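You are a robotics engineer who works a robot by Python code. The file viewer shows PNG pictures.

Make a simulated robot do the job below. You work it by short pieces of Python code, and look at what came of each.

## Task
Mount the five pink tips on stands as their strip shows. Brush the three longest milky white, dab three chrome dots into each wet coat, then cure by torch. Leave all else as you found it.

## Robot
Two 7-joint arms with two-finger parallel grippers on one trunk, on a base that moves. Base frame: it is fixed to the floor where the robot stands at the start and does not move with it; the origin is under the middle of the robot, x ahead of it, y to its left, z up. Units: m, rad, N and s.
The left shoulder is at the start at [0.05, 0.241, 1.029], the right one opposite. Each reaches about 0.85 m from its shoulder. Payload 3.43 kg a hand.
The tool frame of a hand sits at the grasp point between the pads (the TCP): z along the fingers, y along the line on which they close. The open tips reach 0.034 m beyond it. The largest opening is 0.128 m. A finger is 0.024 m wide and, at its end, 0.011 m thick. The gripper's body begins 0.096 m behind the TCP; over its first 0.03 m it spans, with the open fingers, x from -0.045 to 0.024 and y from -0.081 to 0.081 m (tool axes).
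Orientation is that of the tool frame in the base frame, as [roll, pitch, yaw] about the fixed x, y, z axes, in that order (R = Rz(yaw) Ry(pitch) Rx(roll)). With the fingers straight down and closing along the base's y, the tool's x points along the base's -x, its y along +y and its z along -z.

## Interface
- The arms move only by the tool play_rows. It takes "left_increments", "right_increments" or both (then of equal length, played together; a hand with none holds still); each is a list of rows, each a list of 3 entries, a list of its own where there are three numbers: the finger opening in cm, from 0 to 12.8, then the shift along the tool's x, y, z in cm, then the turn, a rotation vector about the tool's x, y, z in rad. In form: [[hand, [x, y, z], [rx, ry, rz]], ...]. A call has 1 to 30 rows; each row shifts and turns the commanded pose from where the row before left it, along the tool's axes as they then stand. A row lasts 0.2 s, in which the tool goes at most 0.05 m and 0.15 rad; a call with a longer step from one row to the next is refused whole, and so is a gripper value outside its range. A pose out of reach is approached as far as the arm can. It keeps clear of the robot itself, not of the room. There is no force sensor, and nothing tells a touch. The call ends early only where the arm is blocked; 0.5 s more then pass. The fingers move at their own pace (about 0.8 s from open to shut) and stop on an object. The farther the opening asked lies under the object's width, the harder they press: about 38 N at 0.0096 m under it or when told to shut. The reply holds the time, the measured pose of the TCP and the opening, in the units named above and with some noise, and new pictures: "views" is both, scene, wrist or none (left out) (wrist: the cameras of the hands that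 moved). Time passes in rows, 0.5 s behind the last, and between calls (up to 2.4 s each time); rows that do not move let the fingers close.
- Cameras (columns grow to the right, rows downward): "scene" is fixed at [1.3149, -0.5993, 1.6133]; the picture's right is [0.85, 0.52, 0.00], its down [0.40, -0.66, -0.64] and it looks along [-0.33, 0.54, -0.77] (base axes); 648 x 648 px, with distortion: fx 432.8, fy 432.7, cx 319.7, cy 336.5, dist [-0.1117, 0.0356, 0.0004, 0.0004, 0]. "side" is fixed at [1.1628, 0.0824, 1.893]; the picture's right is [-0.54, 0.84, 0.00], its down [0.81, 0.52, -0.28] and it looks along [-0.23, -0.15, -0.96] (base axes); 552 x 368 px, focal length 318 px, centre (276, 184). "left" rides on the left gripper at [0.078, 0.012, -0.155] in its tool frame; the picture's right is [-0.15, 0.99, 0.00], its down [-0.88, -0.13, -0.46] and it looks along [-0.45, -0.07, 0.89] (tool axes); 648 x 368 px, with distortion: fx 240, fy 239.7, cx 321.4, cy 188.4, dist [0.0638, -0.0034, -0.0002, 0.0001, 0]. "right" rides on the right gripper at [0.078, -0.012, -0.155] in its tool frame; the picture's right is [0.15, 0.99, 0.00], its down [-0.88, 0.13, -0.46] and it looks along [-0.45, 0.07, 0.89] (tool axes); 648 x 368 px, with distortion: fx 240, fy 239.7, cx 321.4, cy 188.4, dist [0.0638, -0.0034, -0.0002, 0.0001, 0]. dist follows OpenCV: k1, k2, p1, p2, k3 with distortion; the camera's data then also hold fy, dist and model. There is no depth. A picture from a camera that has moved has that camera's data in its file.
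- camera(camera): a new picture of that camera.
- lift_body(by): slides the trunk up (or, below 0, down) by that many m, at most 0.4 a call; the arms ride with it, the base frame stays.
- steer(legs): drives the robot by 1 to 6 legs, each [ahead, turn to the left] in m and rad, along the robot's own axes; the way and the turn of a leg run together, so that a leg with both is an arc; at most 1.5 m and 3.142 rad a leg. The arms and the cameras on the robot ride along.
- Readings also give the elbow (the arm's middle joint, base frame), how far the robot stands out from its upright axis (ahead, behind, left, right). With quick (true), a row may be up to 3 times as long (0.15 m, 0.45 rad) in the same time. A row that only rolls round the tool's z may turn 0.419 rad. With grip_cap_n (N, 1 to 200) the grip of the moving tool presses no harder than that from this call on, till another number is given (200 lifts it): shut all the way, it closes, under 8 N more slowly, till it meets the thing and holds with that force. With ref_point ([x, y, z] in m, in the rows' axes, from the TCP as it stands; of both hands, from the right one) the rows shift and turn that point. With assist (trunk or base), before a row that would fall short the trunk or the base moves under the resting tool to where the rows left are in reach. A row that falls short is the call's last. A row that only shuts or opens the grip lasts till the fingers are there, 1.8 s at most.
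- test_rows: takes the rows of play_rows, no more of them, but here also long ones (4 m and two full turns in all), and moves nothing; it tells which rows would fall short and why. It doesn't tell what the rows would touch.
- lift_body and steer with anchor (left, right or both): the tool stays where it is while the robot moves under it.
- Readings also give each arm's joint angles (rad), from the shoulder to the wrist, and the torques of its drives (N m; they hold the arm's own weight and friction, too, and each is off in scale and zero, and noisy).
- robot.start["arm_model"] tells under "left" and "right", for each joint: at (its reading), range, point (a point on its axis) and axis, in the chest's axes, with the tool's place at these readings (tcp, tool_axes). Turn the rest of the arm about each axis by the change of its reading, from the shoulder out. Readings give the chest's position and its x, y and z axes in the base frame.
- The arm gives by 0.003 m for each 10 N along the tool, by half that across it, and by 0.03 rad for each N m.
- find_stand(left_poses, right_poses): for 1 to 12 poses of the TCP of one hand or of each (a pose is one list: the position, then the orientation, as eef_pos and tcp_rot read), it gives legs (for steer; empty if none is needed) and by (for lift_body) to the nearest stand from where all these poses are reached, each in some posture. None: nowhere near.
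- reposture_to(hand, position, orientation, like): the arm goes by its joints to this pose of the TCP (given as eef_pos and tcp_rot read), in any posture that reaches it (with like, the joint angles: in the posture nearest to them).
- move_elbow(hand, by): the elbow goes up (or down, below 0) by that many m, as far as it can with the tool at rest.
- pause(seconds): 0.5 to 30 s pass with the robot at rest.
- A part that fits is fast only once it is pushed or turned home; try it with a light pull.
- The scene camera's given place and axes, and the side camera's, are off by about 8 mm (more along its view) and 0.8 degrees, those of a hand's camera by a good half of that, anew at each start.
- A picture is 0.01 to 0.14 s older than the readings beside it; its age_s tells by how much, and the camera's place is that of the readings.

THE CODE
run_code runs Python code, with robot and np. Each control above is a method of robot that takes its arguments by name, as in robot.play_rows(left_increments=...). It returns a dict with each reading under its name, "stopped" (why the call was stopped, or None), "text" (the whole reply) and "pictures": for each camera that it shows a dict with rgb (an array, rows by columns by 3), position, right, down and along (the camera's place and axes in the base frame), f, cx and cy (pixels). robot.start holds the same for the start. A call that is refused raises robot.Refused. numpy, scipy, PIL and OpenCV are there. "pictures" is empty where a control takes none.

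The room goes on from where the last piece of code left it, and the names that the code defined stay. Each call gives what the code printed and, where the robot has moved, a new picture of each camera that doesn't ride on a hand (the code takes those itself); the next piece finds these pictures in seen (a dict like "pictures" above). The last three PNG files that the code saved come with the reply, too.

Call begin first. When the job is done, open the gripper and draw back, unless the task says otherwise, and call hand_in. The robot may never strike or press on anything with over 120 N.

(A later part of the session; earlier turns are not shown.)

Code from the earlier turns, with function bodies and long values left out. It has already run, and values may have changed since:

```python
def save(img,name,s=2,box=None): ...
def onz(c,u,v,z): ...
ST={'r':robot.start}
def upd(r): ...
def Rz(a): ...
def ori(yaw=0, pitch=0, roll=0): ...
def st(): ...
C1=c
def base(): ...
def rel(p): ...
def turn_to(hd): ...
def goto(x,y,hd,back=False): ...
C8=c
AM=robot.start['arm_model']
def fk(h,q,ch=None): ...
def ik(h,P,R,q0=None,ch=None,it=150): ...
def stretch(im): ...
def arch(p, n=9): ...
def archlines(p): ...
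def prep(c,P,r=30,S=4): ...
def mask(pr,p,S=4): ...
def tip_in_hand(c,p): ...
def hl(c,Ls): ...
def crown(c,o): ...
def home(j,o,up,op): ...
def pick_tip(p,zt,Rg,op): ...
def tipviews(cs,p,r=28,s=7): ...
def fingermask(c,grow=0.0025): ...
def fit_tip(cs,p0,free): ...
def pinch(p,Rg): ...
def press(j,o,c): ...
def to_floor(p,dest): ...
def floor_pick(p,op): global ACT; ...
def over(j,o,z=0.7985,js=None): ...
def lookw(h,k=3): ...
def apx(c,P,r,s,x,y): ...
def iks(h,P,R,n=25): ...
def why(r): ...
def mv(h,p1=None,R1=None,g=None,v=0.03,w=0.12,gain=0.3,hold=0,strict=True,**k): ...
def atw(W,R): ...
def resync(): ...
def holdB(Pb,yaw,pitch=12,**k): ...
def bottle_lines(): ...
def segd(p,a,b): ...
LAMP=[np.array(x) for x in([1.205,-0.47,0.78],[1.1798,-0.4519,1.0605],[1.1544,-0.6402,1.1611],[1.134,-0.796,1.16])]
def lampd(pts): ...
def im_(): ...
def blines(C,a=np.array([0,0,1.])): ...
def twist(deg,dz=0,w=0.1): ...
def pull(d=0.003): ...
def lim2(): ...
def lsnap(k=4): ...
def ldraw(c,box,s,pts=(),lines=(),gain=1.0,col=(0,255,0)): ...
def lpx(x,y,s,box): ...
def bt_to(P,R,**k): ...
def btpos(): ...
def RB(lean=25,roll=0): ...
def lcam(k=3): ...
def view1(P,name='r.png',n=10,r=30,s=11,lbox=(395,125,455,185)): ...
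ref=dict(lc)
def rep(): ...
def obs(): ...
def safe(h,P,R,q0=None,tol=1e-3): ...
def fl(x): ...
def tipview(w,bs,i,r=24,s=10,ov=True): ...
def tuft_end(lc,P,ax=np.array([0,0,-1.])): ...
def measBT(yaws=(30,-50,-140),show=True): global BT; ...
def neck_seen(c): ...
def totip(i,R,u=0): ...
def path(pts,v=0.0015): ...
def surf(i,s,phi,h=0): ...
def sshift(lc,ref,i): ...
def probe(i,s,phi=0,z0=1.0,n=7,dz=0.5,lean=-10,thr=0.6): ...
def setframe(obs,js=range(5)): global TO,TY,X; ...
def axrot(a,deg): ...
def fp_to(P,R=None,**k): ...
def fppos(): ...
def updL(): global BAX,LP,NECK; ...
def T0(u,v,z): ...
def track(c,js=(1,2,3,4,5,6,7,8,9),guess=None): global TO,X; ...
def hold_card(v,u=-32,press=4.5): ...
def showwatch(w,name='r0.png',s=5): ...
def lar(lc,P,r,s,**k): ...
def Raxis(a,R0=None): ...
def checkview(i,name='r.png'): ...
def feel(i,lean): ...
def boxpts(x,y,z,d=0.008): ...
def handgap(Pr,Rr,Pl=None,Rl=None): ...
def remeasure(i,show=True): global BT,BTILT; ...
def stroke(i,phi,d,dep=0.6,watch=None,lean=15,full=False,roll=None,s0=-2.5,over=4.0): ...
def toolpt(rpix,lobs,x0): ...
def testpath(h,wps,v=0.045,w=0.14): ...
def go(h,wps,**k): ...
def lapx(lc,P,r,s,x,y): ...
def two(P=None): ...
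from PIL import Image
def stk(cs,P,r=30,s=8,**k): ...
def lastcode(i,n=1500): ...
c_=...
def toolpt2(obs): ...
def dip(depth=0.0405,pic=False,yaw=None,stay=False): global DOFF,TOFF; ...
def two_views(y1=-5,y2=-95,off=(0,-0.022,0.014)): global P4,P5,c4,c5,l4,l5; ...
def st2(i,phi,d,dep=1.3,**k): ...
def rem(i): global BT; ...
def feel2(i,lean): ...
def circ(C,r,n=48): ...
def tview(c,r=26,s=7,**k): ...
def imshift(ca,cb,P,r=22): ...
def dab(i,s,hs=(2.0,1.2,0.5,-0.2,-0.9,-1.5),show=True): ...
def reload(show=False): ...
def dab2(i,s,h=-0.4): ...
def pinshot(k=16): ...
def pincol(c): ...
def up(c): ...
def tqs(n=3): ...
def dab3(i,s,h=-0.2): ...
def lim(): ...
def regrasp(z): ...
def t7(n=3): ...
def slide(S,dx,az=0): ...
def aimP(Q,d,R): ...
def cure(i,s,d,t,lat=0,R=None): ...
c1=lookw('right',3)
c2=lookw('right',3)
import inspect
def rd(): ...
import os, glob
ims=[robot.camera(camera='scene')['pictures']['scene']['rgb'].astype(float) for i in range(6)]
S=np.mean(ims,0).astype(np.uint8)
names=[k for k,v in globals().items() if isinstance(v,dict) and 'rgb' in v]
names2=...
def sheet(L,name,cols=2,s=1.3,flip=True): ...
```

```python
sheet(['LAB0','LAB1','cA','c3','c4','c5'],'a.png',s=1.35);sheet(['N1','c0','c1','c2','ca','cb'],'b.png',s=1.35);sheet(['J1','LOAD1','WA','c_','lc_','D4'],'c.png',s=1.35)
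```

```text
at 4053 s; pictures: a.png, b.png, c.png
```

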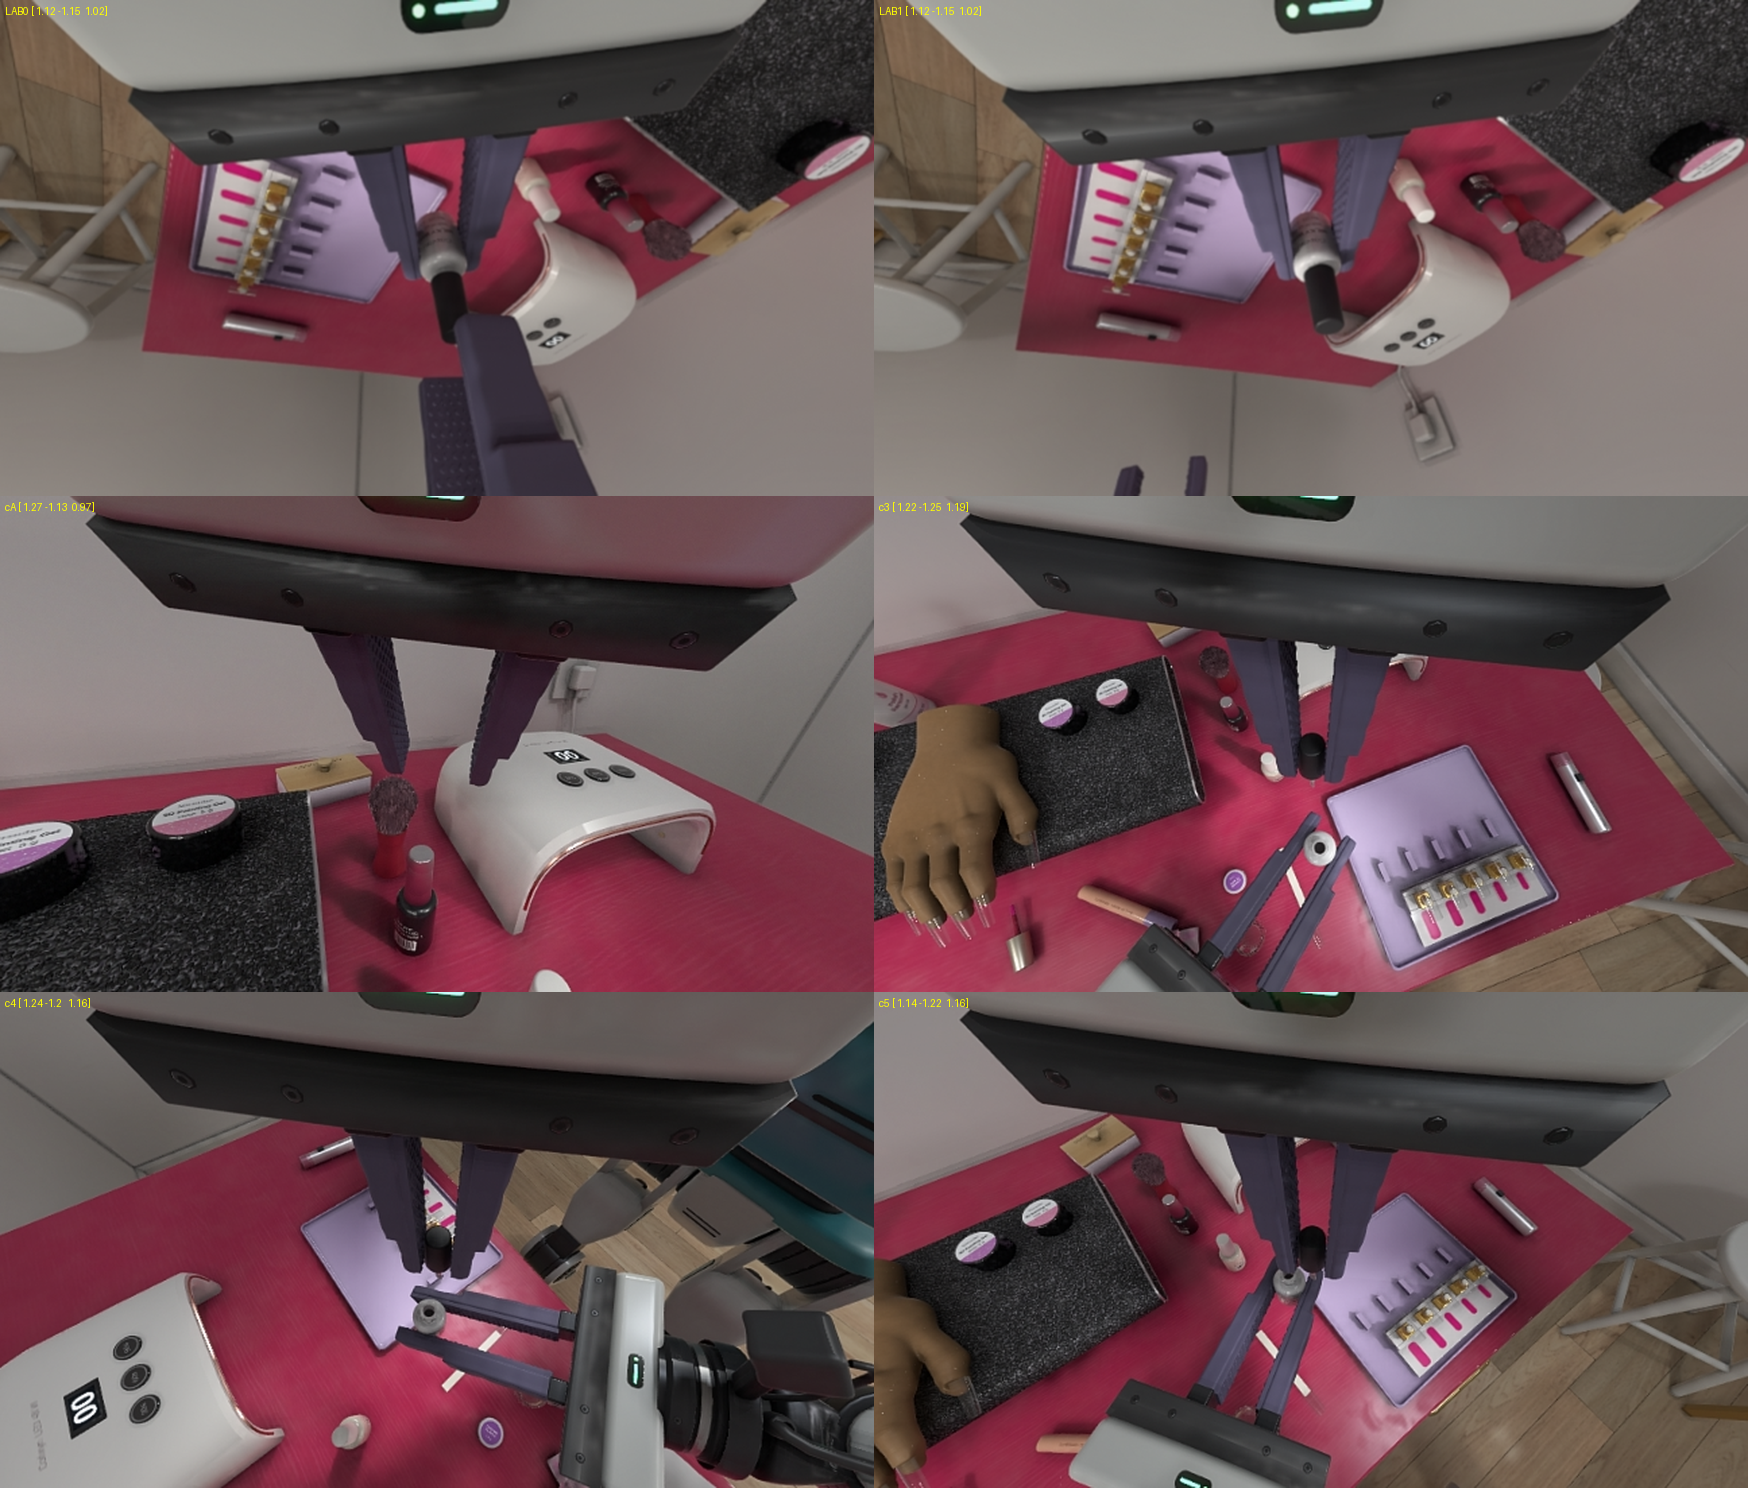

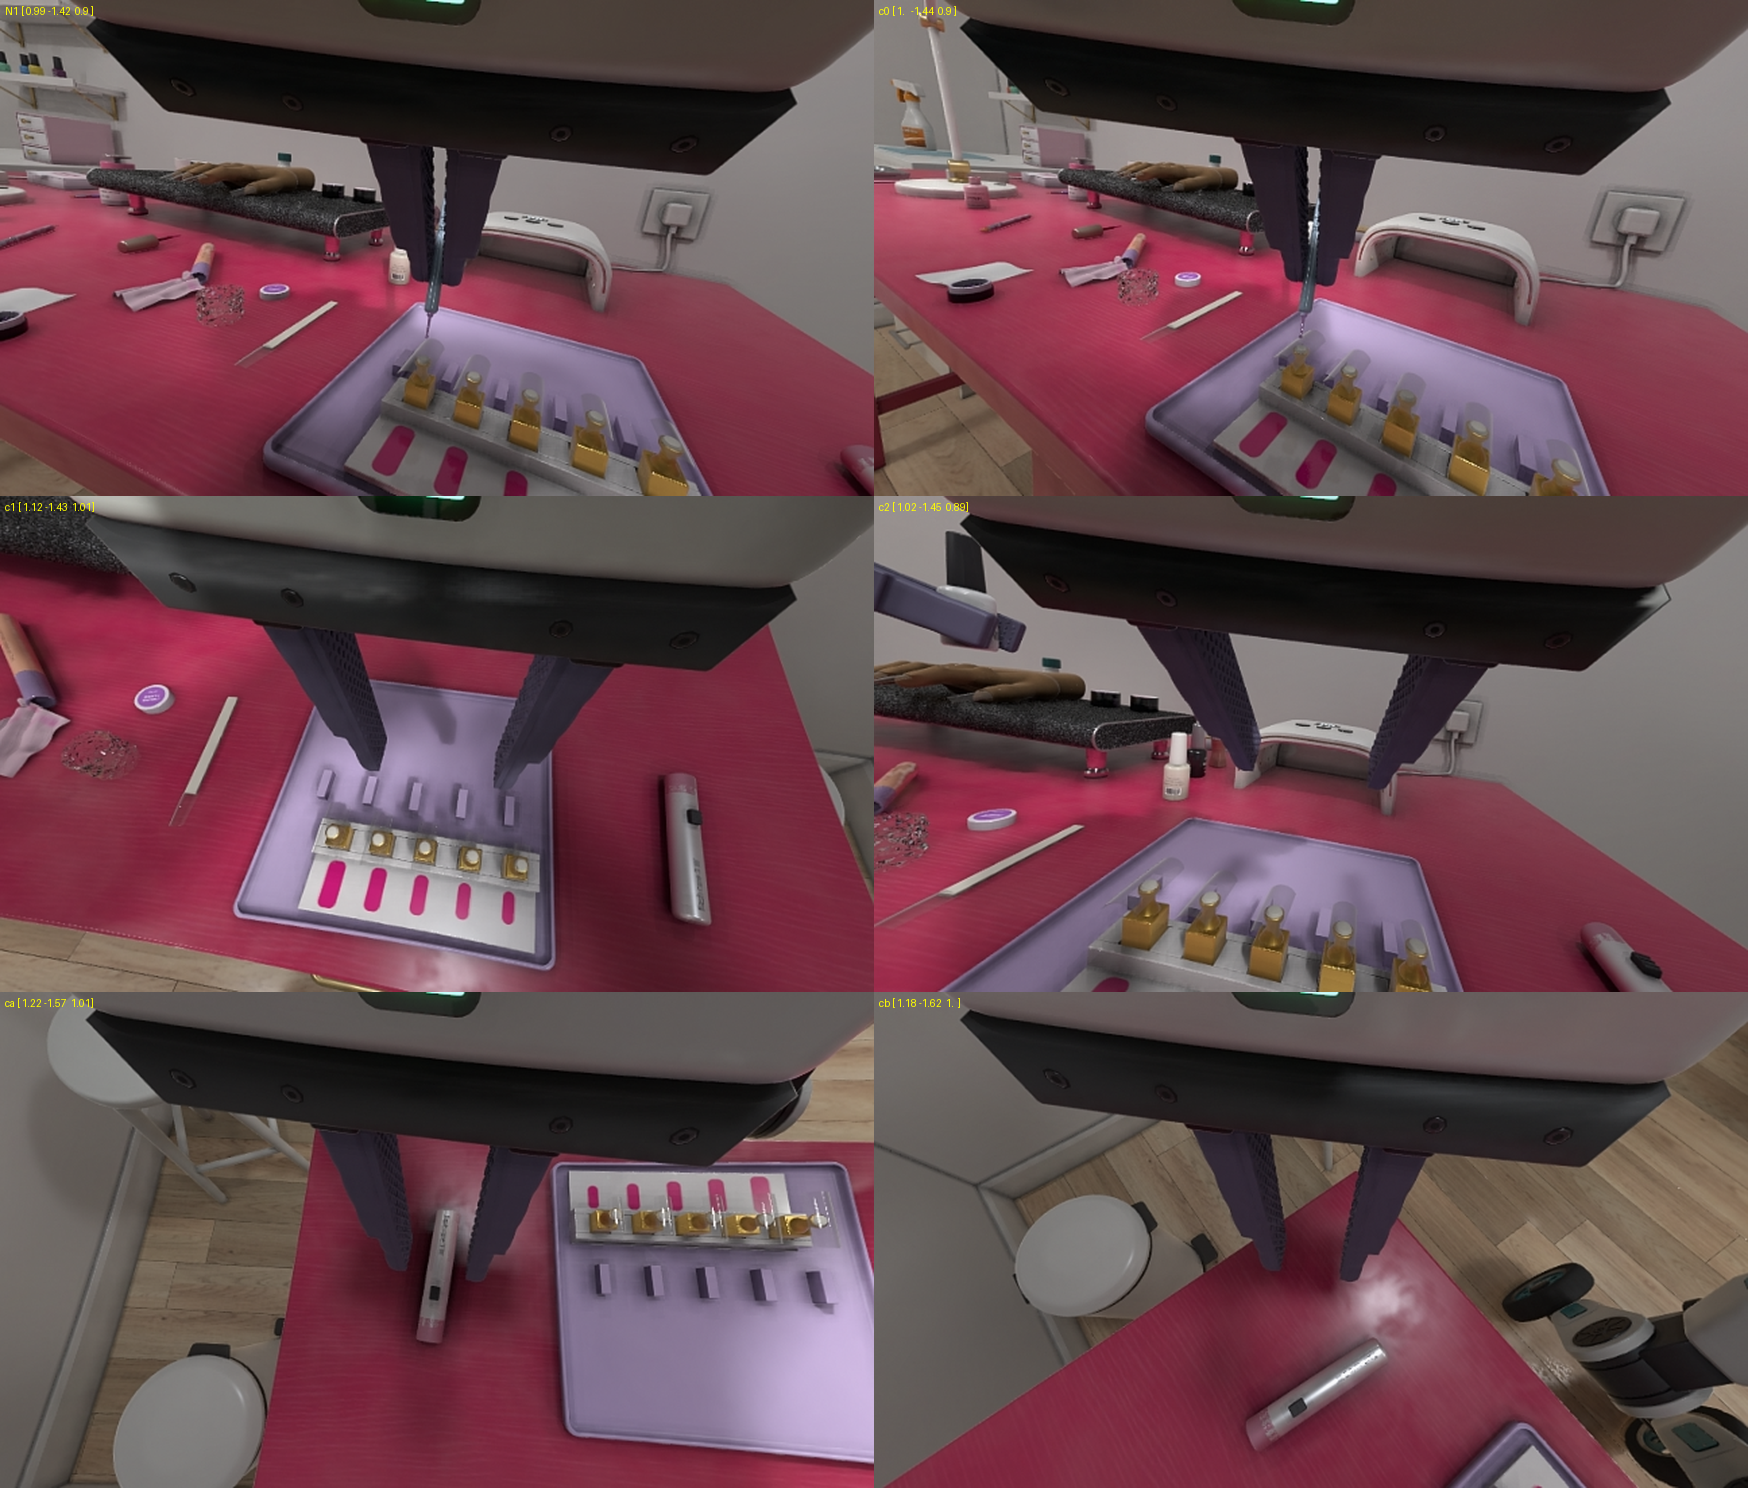

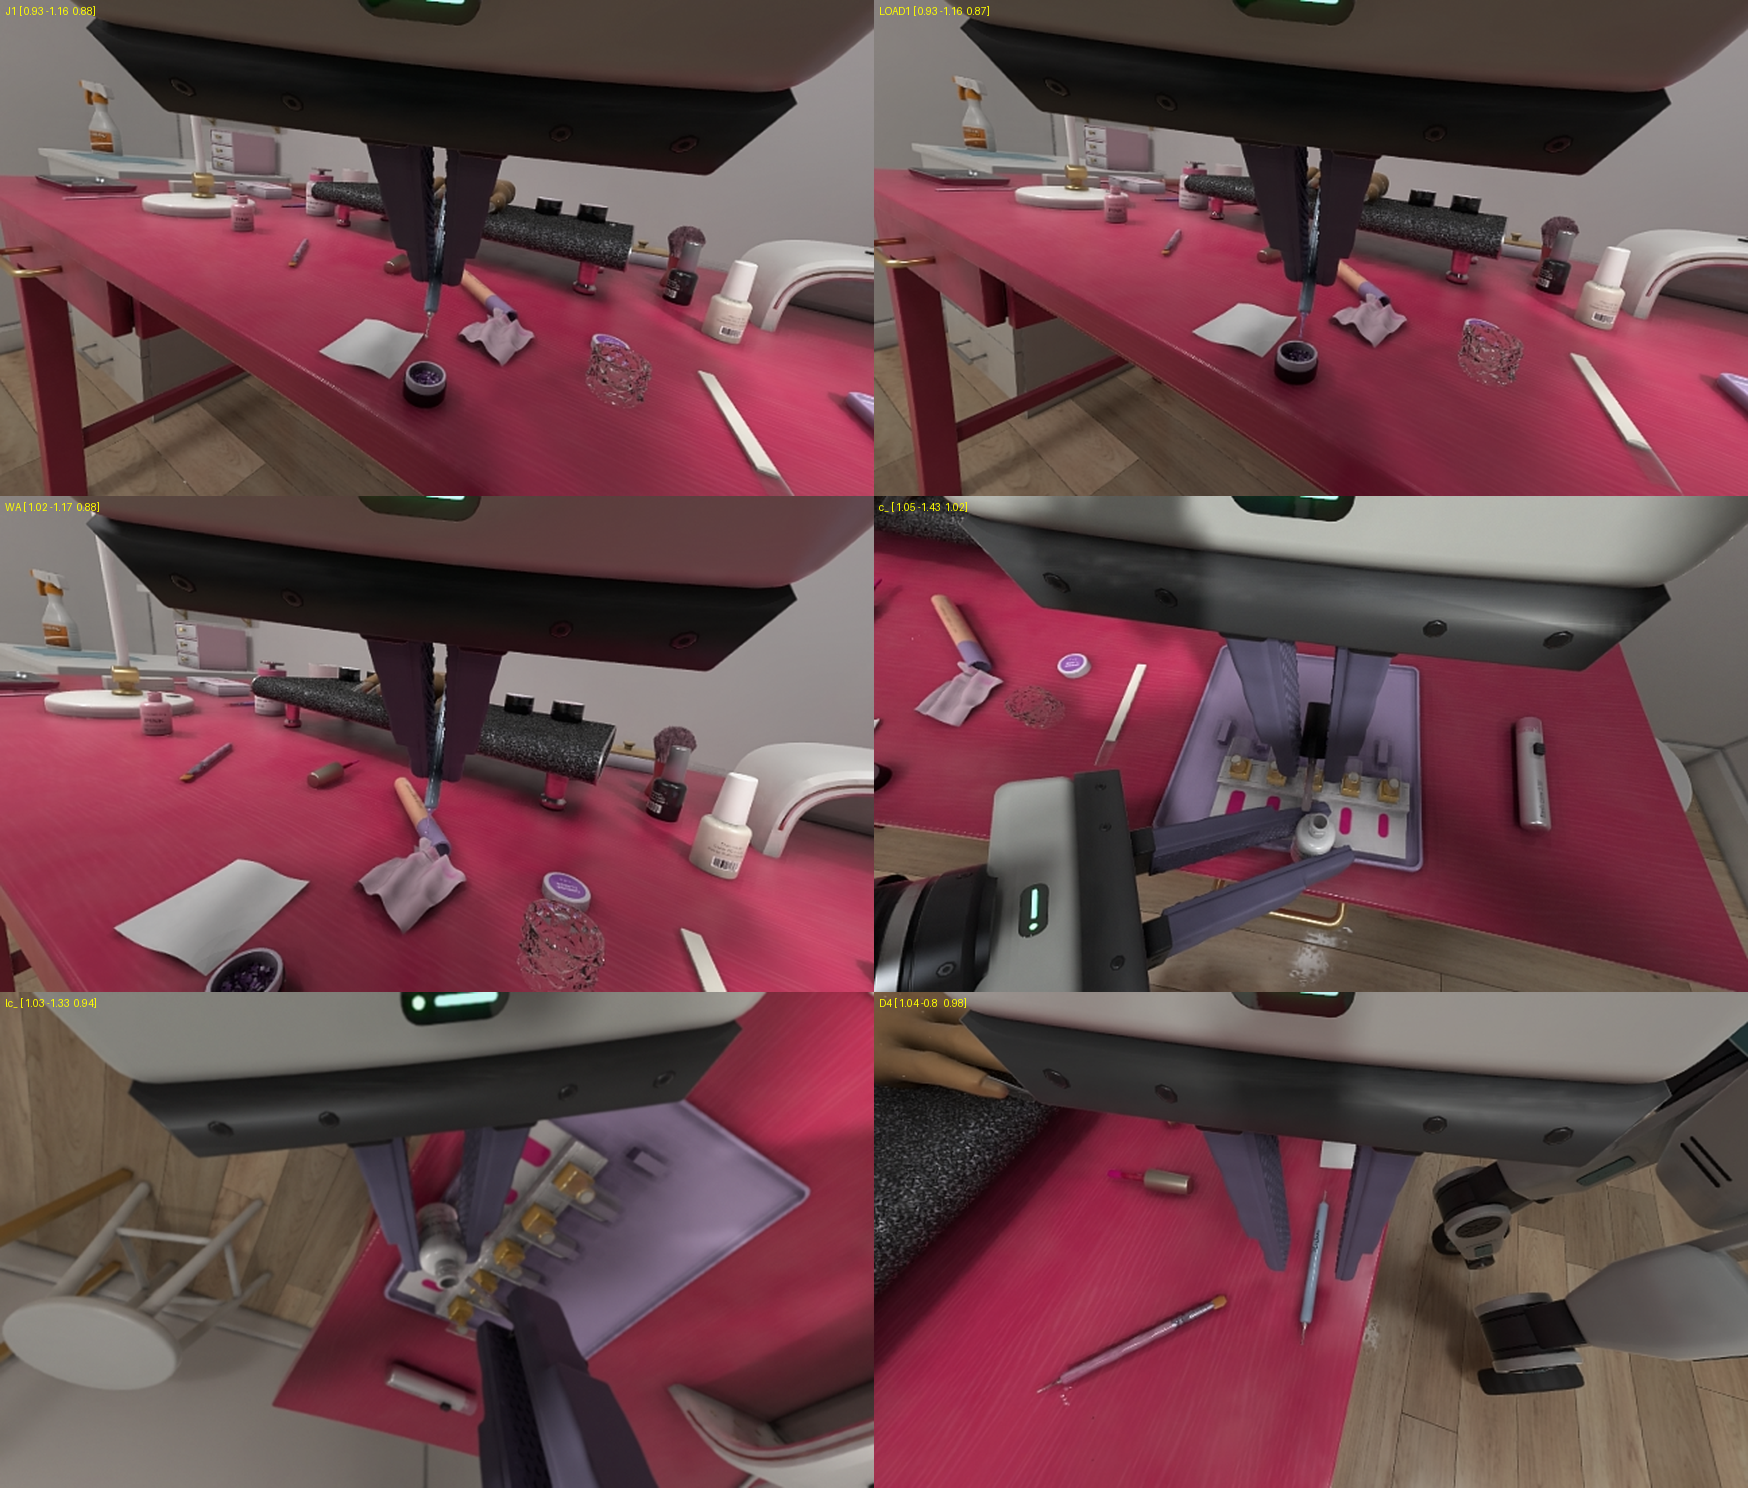

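```python
for k in ['B2','B3','V','VC','good','F','W','WC','Wt','W2','W3','WC3','BV','Bl','Ws','Wf','cs','bs','l','vs','sp']:
    v=globals()[k];L=list(v.values()) if isinstance(v,dict) else v
    L=[x for x in L if isinstance(x,dict) and 'rgb' in x]
    print(k,len(L),np.round(L[0]['position'],2),np.round(L[-1]['position'],2),np.round(L[0]['along'],2))
save(c_['rgb'][::-1,::-1].copy(),'a.png',9,box=(270,140,400,290))
save(c2['rgb'][::-1,::-1].copy(),'b.png',6,box=(160,240,440,368))
save(ref['rgb'][::-1,::-1].copy(),'c.png',8,box=(280,150,400,300))
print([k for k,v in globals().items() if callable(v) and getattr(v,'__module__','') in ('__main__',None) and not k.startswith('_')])
```

```text
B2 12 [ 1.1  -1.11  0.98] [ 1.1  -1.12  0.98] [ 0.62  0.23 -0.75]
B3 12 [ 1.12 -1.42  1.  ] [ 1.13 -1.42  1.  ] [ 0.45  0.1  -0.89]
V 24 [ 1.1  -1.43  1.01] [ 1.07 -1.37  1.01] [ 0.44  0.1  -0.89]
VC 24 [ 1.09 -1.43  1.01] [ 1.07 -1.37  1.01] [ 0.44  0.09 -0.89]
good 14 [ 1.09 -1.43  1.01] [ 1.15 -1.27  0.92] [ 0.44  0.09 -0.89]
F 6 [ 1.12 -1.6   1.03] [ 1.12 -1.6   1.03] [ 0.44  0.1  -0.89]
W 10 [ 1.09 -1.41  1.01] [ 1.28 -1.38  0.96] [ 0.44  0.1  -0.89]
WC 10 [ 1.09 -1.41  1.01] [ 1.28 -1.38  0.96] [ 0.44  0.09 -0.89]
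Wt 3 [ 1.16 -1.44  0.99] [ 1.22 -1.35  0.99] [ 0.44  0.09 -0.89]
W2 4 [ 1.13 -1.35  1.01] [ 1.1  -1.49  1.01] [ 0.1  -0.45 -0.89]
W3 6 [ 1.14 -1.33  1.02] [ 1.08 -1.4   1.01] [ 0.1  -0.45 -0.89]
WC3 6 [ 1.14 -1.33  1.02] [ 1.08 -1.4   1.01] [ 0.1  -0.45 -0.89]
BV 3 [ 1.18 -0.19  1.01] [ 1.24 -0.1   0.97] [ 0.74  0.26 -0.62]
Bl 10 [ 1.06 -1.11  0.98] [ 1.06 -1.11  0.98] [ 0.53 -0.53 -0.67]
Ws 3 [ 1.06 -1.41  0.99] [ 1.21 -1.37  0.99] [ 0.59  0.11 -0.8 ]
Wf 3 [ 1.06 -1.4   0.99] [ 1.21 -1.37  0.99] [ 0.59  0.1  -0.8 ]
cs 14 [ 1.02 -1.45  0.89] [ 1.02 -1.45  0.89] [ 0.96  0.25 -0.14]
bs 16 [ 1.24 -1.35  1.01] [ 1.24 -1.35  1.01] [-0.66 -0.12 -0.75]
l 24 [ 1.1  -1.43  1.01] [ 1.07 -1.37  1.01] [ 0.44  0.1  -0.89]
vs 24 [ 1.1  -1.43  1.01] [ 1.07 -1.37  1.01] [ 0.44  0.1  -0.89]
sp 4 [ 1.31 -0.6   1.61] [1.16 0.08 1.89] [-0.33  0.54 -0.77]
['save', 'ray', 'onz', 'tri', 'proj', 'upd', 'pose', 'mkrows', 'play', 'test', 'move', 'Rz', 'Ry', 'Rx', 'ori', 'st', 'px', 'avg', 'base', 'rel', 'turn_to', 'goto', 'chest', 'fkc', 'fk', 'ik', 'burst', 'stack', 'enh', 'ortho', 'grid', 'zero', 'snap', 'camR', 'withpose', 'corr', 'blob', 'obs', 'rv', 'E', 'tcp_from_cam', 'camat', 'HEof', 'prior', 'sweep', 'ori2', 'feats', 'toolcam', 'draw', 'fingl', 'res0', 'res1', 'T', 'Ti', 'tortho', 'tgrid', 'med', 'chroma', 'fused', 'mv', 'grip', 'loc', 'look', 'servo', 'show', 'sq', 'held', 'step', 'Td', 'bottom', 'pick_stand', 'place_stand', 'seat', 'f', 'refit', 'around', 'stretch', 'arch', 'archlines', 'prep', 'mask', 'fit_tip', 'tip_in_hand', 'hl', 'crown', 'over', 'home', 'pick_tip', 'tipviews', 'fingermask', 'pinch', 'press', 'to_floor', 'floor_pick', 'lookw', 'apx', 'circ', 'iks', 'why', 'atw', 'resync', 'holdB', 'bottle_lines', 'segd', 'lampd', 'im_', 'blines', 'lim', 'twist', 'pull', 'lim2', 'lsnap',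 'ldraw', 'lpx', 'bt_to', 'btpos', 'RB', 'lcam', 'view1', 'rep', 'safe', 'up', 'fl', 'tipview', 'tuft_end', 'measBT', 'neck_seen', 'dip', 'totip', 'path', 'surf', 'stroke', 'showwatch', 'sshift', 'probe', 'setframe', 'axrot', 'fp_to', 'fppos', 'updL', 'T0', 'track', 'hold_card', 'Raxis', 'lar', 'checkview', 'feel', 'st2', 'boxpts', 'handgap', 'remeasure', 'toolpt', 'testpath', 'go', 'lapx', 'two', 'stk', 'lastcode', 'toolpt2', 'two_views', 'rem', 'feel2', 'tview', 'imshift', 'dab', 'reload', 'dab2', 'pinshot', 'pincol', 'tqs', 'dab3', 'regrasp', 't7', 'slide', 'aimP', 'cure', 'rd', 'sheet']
at 4053 s; pictures: a.png, b.png, c.png
```

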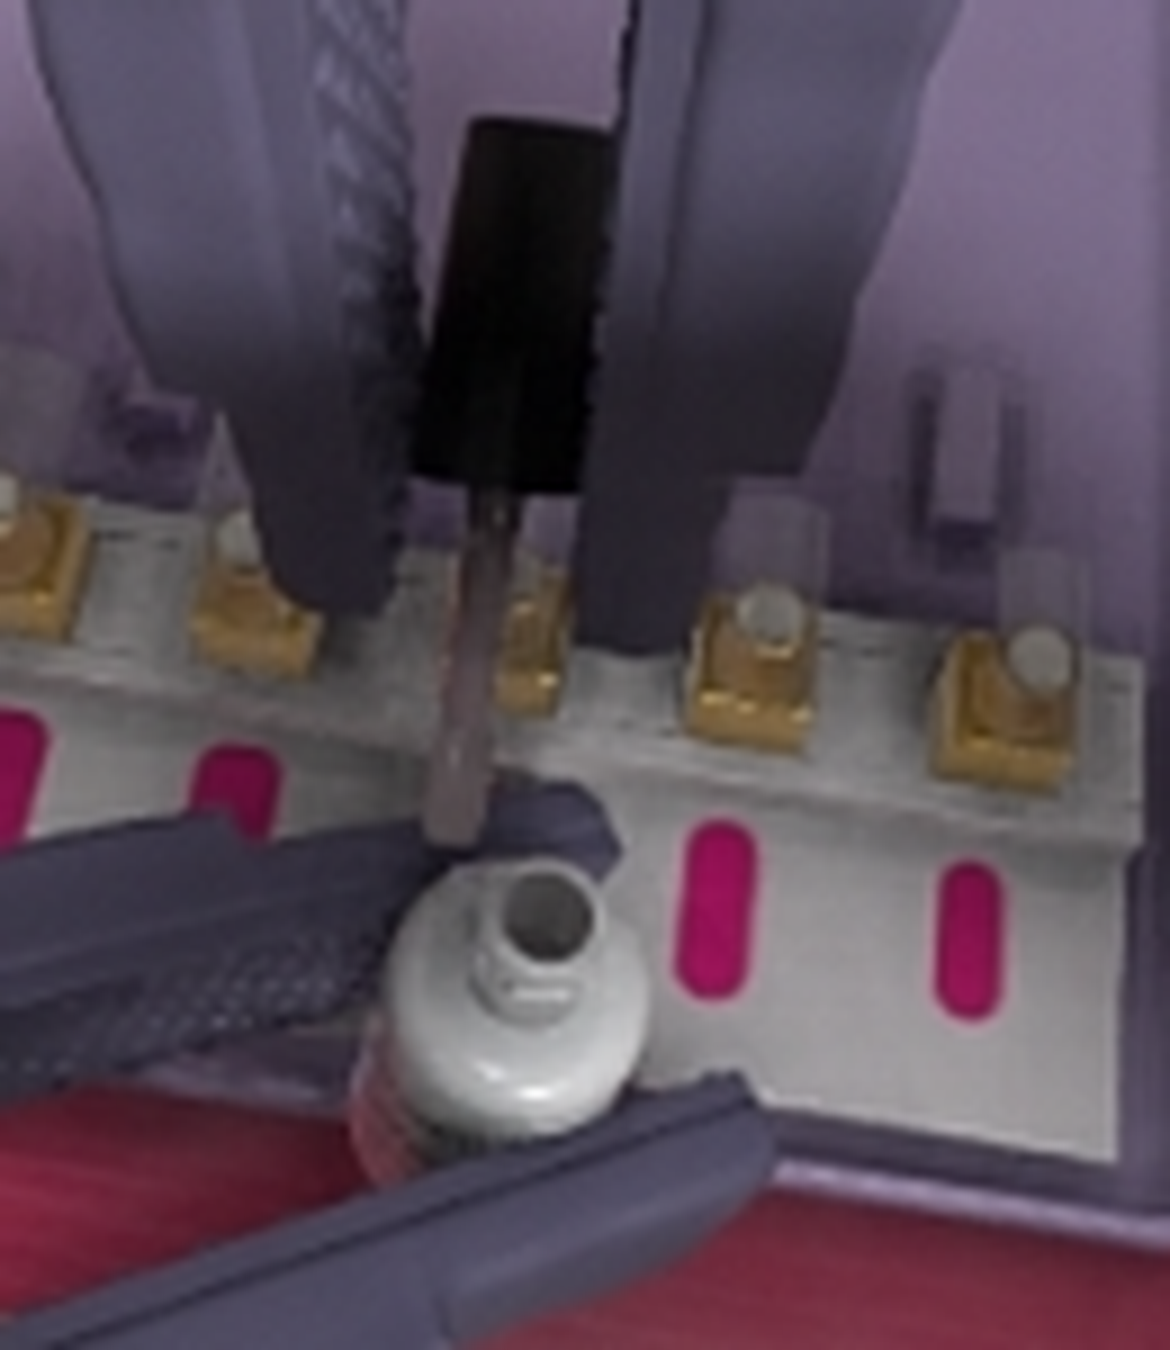

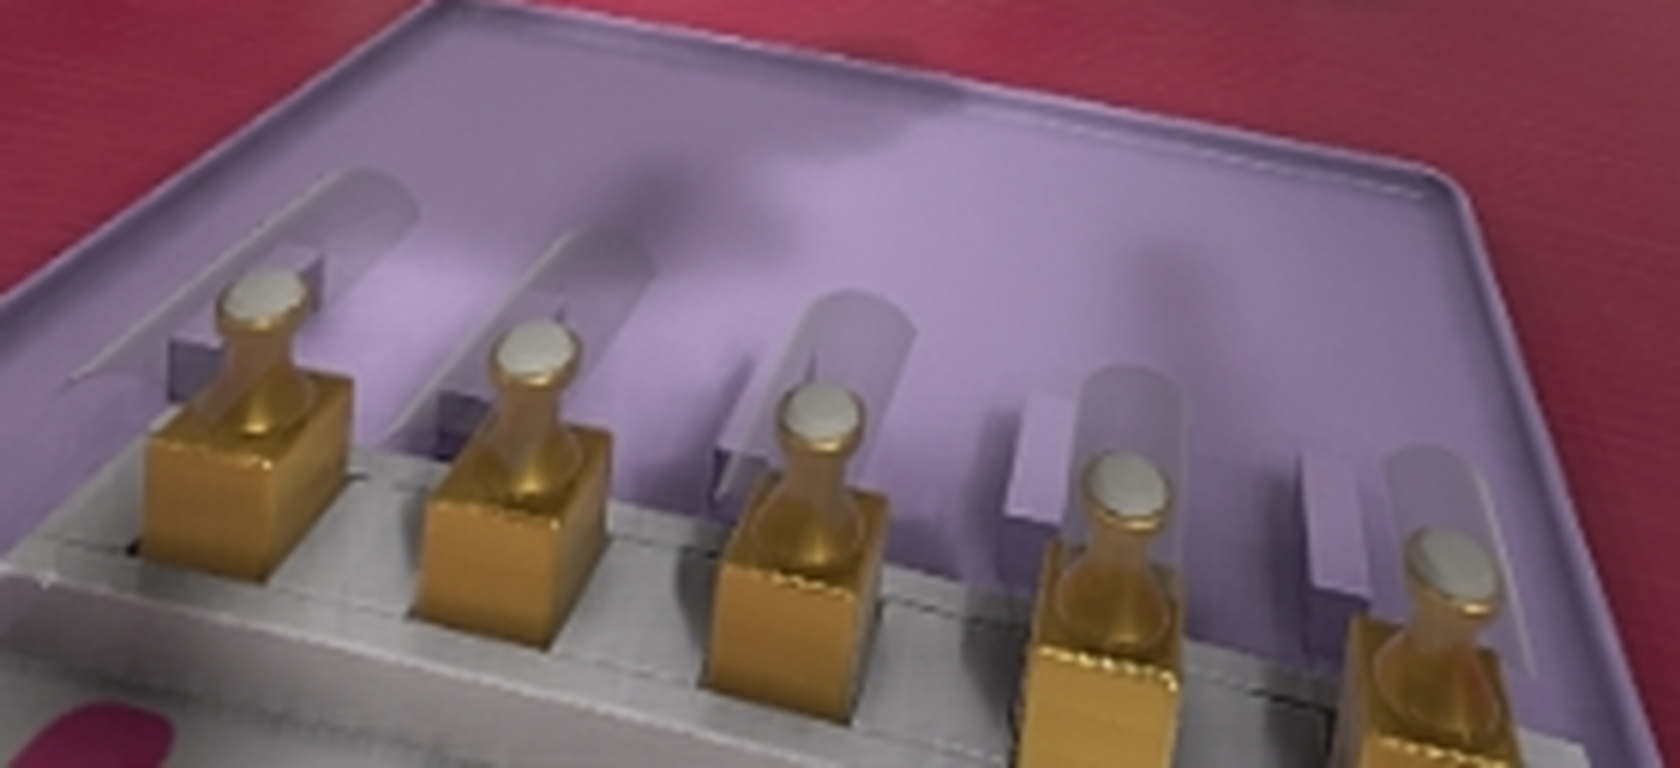

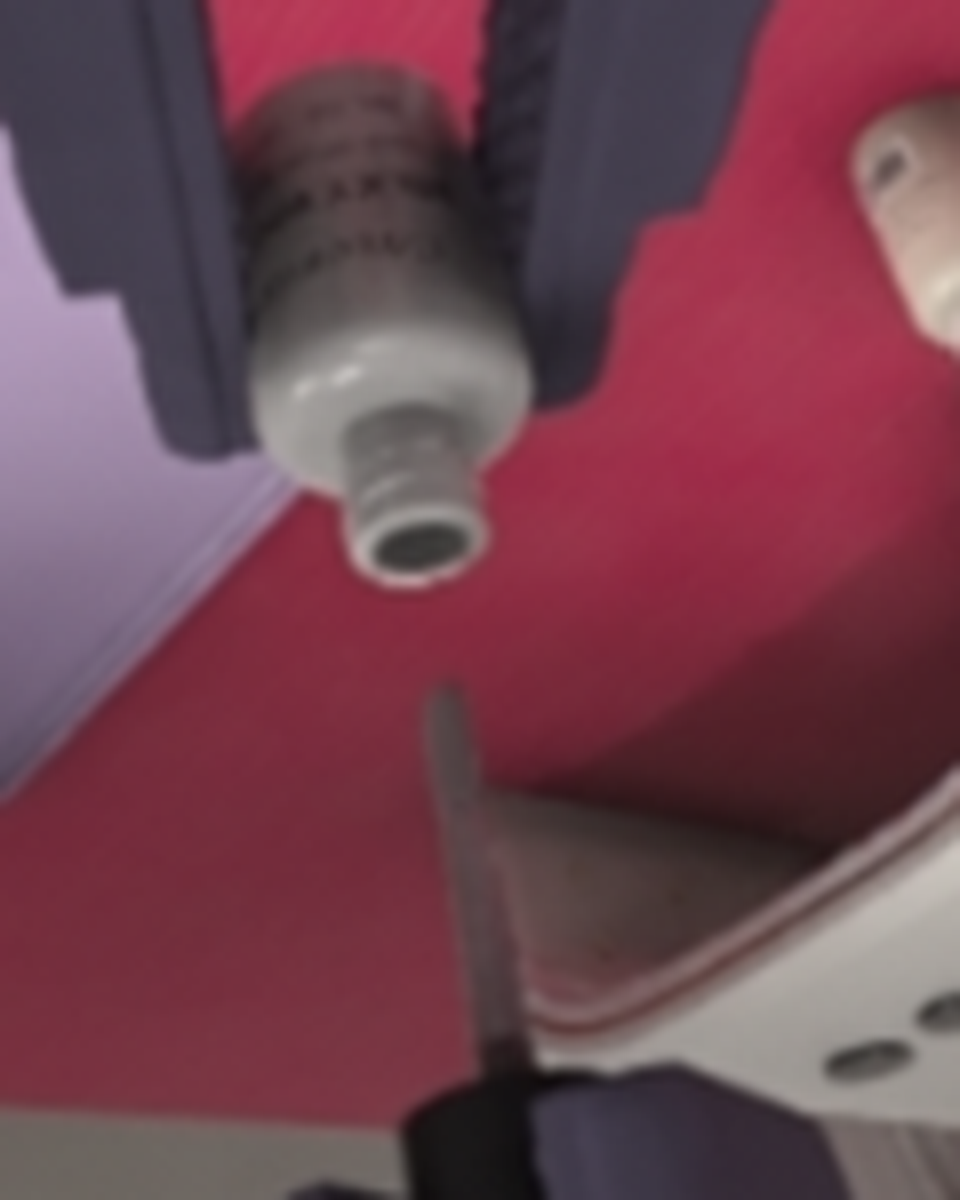

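```python
for k in ['c2','c1','ca','N1','D4','c_']:
    c=globals()[k];print(k,'chest',c['ch'].round(3),'hd',np.degrees(np.arctan2(c['cha'][1,0],c['cha'][0,0])).round(1),'q',c['q'].round(2),'P',c['P'].round(3))
print(np.array(AM['right']['range']).round(2));print(LAMP)
st()
# desk front edge from c1 and c_
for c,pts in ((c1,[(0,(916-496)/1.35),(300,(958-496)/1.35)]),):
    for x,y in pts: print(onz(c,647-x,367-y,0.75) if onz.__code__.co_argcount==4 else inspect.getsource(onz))
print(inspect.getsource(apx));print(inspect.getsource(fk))
import re,linecache
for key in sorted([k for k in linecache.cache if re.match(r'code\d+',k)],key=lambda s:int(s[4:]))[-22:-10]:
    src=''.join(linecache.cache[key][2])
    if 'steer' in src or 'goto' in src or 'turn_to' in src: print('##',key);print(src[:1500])
```

```text
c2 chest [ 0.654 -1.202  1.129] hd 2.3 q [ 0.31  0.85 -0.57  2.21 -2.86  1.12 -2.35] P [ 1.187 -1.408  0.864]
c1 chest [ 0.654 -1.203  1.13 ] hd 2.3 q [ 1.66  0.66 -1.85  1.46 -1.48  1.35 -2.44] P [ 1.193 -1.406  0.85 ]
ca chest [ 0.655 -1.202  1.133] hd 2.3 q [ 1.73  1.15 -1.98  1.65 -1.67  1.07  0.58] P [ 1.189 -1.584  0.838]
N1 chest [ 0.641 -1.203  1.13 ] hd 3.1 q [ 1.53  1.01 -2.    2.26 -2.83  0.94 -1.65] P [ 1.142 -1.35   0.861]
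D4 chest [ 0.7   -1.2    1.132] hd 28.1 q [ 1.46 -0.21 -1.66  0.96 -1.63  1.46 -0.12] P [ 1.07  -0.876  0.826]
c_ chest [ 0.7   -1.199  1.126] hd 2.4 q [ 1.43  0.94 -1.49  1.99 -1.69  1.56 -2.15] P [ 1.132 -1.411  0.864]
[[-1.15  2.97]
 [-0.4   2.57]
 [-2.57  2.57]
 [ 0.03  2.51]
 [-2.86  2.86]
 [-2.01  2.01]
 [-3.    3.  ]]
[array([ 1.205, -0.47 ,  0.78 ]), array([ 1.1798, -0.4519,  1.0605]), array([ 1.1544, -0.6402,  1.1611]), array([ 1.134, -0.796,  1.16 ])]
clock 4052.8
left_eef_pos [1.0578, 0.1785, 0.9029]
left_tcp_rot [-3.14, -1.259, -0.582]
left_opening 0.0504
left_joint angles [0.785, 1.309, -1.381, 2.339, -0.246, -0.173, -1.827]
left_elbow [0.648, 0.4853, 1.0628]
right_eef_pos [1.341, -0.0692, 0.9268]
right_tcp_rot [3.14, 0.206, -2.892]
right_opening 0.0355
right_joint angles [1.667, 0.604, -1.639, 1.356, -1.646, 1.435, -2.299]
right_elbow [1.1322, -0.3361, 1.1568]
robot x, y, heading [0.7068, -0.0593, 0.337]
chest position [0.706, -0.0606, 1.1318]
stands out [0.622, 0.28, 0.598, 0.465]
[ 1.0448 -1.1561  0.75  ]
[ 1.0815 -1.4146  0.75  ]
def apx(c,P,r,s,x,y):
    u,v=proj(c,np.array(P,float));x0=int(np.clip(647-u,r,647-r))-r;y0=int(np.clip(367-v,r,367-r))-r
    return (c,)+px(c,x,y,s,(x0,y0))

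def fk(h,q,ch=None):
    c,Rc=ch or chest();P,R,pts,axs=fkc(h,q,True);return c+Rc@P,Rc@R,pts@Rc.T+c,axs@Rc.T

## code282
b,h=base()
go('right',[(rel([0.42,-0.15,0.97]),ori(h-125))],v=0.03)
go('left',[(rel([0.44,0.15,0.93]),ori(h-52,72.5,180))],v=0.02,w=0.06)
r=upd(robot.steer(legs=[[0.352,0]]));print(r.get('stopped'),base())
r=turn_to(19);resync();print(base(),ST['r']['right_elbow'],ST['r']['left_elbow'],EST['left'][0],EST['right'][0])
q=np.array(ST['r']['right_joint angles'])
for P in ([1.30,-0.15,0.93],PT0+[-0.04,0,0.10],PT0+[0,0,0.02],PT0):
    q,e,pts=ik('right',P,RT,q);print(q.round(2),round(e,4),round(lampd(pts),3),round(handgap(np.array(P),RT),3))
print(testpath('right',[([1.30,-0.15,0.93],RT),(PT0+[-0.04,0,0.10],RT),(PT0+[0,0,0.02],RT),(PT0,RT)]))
at 4053 s; pictures: none, as the robot has not moved
```

```python
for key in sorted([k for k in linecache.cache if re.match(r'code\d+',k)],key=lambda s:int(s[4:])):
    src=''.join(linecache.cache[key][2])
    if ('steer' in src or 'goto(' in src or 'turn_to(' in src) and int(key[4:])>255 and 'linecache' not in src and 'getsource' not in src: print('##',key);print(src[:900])
for bx in (0.42,0.48,0.54):
  for by in (-1.15,-1.2):
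    ch=(np.array([bx,by,1.13]),Rz(2))
    q=c2['q'].copy()
    out=[]
    for P,pit in (([1.12,-1.40,0.90],55),([1.15,-1.40,0.89],75),([1.185,-1.39,0.853],90)):
        q,e,pts=ik('right',P,ori(4,pit),q,ch);out.append((q.round(2).tolist(),round(e,4),pts[3].round(2).tolist(),pts[5].round(2).tolist()))
    print(bx,by,out[-1])
```

```text
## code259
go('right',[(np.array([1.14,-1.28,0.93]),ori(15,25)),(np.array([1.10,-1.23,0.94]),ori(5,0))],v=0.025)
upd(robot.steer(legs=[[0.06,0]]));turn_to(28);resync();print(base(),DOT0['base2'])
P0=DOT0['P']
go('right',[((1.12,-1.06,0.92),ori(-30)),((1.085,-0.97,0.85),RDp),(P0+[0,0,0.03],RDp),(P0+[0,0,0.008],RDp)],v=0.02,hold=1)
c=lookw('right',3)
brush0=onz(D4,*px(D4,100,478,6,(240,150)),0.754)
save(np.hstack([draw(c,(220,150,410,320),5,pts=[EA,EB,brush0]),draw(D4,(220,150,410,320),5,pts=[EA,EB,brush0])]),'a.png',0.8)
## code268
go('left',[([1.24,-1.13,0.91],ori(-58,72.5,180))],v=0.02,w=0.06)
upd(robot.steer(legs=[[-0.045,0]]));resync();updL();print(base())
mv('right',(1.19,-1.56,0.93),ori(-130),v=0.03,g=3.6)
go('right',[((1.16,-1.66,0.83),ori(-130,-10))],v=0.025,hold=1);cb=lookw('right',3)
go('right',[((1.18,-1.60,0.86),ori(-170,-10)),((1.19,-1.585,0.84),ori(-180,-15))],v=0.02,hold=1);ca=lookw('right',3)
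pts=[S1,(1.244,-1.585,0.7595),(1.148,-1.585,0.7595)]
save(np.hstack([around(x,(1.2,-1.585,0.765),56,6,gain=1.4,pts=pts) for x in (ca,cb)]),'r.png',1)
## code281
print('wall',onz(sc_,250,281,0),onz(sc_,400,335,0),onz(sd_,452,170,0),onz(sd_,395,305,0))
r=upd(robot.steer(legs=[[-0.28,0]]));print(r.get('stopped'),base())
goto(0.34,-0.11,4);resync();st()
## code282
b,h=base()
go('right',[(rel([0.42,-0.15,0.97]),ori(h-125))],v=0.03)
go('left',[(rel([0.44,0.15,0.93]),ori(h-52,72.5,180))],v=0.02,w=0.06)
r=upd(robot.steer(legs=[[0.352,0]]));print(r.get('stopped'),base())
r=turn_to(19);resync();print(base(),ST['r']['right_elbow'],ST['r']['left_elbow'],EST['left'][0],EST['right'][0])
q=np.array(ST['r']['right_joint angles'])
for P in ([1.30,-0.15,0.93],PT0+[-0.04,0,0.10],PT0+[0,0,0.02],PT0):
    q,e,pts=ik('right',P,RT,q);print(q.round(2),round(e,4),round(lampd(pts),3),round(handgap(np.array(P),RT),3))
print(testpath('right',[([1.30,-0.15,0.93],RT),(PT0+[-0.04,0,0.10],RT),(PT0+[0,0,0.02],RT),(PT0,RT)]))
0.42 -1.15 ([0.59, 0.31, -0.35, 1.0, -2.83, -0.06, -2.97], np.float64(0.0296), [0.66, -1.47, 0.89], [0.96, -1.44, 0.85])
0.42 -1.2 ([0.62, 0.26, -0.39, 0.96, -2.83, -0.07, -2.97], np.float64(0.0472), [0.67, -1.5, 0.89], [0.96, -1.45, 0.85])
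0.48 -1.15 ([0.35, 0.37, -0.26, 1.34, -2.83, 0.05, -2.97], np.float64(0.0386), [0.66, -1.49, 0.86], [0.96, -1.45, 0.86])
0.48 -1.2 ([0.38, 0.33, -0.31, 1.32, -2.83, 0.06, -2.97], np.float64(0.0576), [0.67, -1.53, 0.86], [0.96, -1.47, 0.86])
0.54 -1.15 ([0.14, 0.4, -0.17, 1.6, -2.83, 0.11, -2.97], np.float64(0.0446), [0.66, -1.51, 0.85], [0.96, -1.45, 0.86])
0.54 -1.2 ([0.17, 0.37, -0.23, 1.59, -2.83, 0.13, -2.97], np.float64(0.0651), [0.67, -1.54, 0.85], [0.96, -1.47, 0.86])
at 4053 s; pictures: none, as the robot has not moved
```

```python
resync();b,h=base()
go('right',[((1.29,-0.02,0.97),ori(-30,8))],v=0.03,g=8)
go('right',[((1.20,-0.04,0.98),ori(h-125))],v=0.03)
go('right',[(rel([0.42,-0.15,0.98]),ori(h-125))],v=0.03)
go('left',[(rel([0.44,0.15,0.93]),ori(h-52,72.5,180))],v=0.03,w=0.06,g=8)
print(ST['r']['right_elbow'],ST['r']['left_elbow'],ST['r']['stands out'])
r=upd(robot.steer(legs=[[-0.12,0]]));print(r.get('stopped'),base())
r=turn_to(4);r=upd(robot.steer(legs=[[-0.22,0]]));print(r.get('stopped'),base());resync();st()
```

```text
[1.1224, -0.3587, 1.1974] [0.6341, 0.4889, 1.0959] [0.504, 0.28, 0.606, 0.479]
None (array([ 0.591 , -0.1016,  0.    ]), np.float64(18.907607239317166))
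None (array([ 0.3701, -0.1158,  0.    ]), np.float64(3.953408786402681))
clock 4064.9
left_eef_pos [0.8019, 0.0696, 0.93]
left_tcp_rot [3.137, -1.27, -0.828]
left_opening 0.0803
left_joint angles [1.086, 1.407, -1.555, 2.258, -0.077, -0.003, -1.857]
left_elbow [0.4498, 0.4359, 1.0956]
right_eef_pos [0.8034, -0.2343, 0.9796]
right_tcp_rot [-3.141, 0.0, 1.031]
right_opening 0.0796
right_joint angles [1.843, 0.679, -1.623, 1.874, -1.333, 1.621, 0.237]
right_elbow [0.6948, -0.5131, 1.1944]
robot x, y, heading [0.3701, -0.1158, 0.069]
chest position [0.3725, -0.1154, 1.1281]
stands out [0.504, 0.28, 0.606, 0.479]
at 4065 s; pictures: scene, side
```

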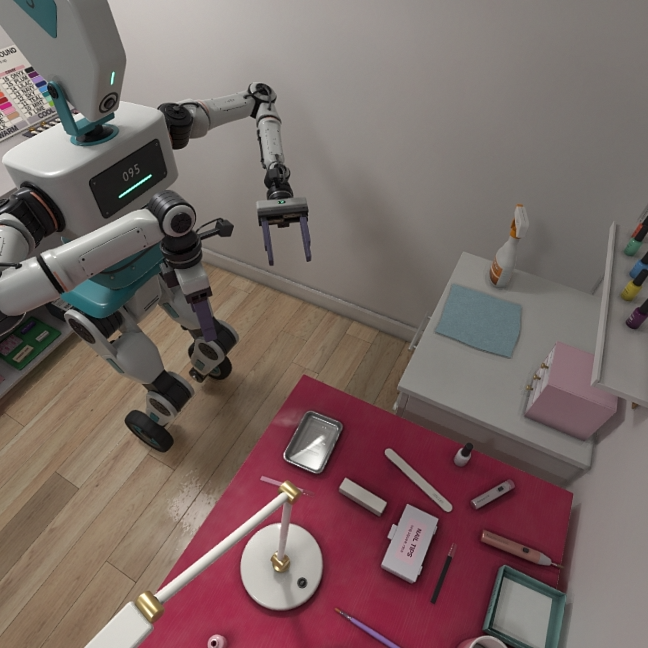

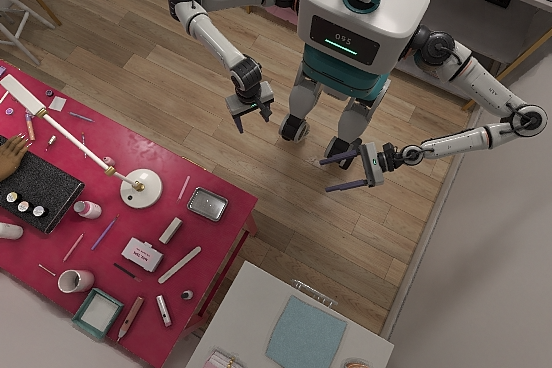

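```python
S=np.mean([robot.camera(camera='scene')['pictures']['scene']['rgb'].astype(float) for i in range(3)],0)
s0=robot.start['pictures']['scene']['rgb'].astype(float)
bl=np.dstack([S.mean(2),s0.mean(2),s0.mean(2)]).astype(np.uint8);save(bl,'a.png',2.2,box=(180,180,648,648))
r=upd(robot.move_elbow(hand='left',by=-0.14));resync();print(ST['r']['left_elbow'],ST['r']['stands out'],ST['r']['left_joint angles'])
goto(0.38,-1.15,2);resync();st()
```

```text
[0.4498, 0.4359, 1.0956] [0.504, 0.28, 0.606, 0.479] [1.086, 1.407, -1.555, 2.258, -0.077, -0.003, -1.857]
(array([ 0.3999, -1.1613,  0.    ]), np.float64(1.3178029288008934))
clock 4079.2
left_eef_pos [0.8347, -0.9959, 0.9296]
left_tcp_rot [3.136, -1.269, -0.874]
left_opening 0.0803
left_joint angles [1.08, 1.407, -1.55, 2.258, -0.08, -0.003, -1.854]
left_elbow [0.4955, -0.613, 1.0975]
right_eef_pos [0.8216, -1.2995, 0.9795]
right_tcp_rot [-3.141, 0.0, 0.983]
right_opening 0.0796
right_joint angles [1.843, 0.681, -1.621, 1.876, -1.333, 1.623, 0.237]
right_elbow [0.7006, -1.5719, 1.1944]
robot x, y, heading [0.3999, -1.1613, 0.023]
chest position [0.3984, -1.1593, 1.1295]
stands out [0.504, 0.28, 0.606, 0.48]
at 4079 s; pictures: scene, side, a.png
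```

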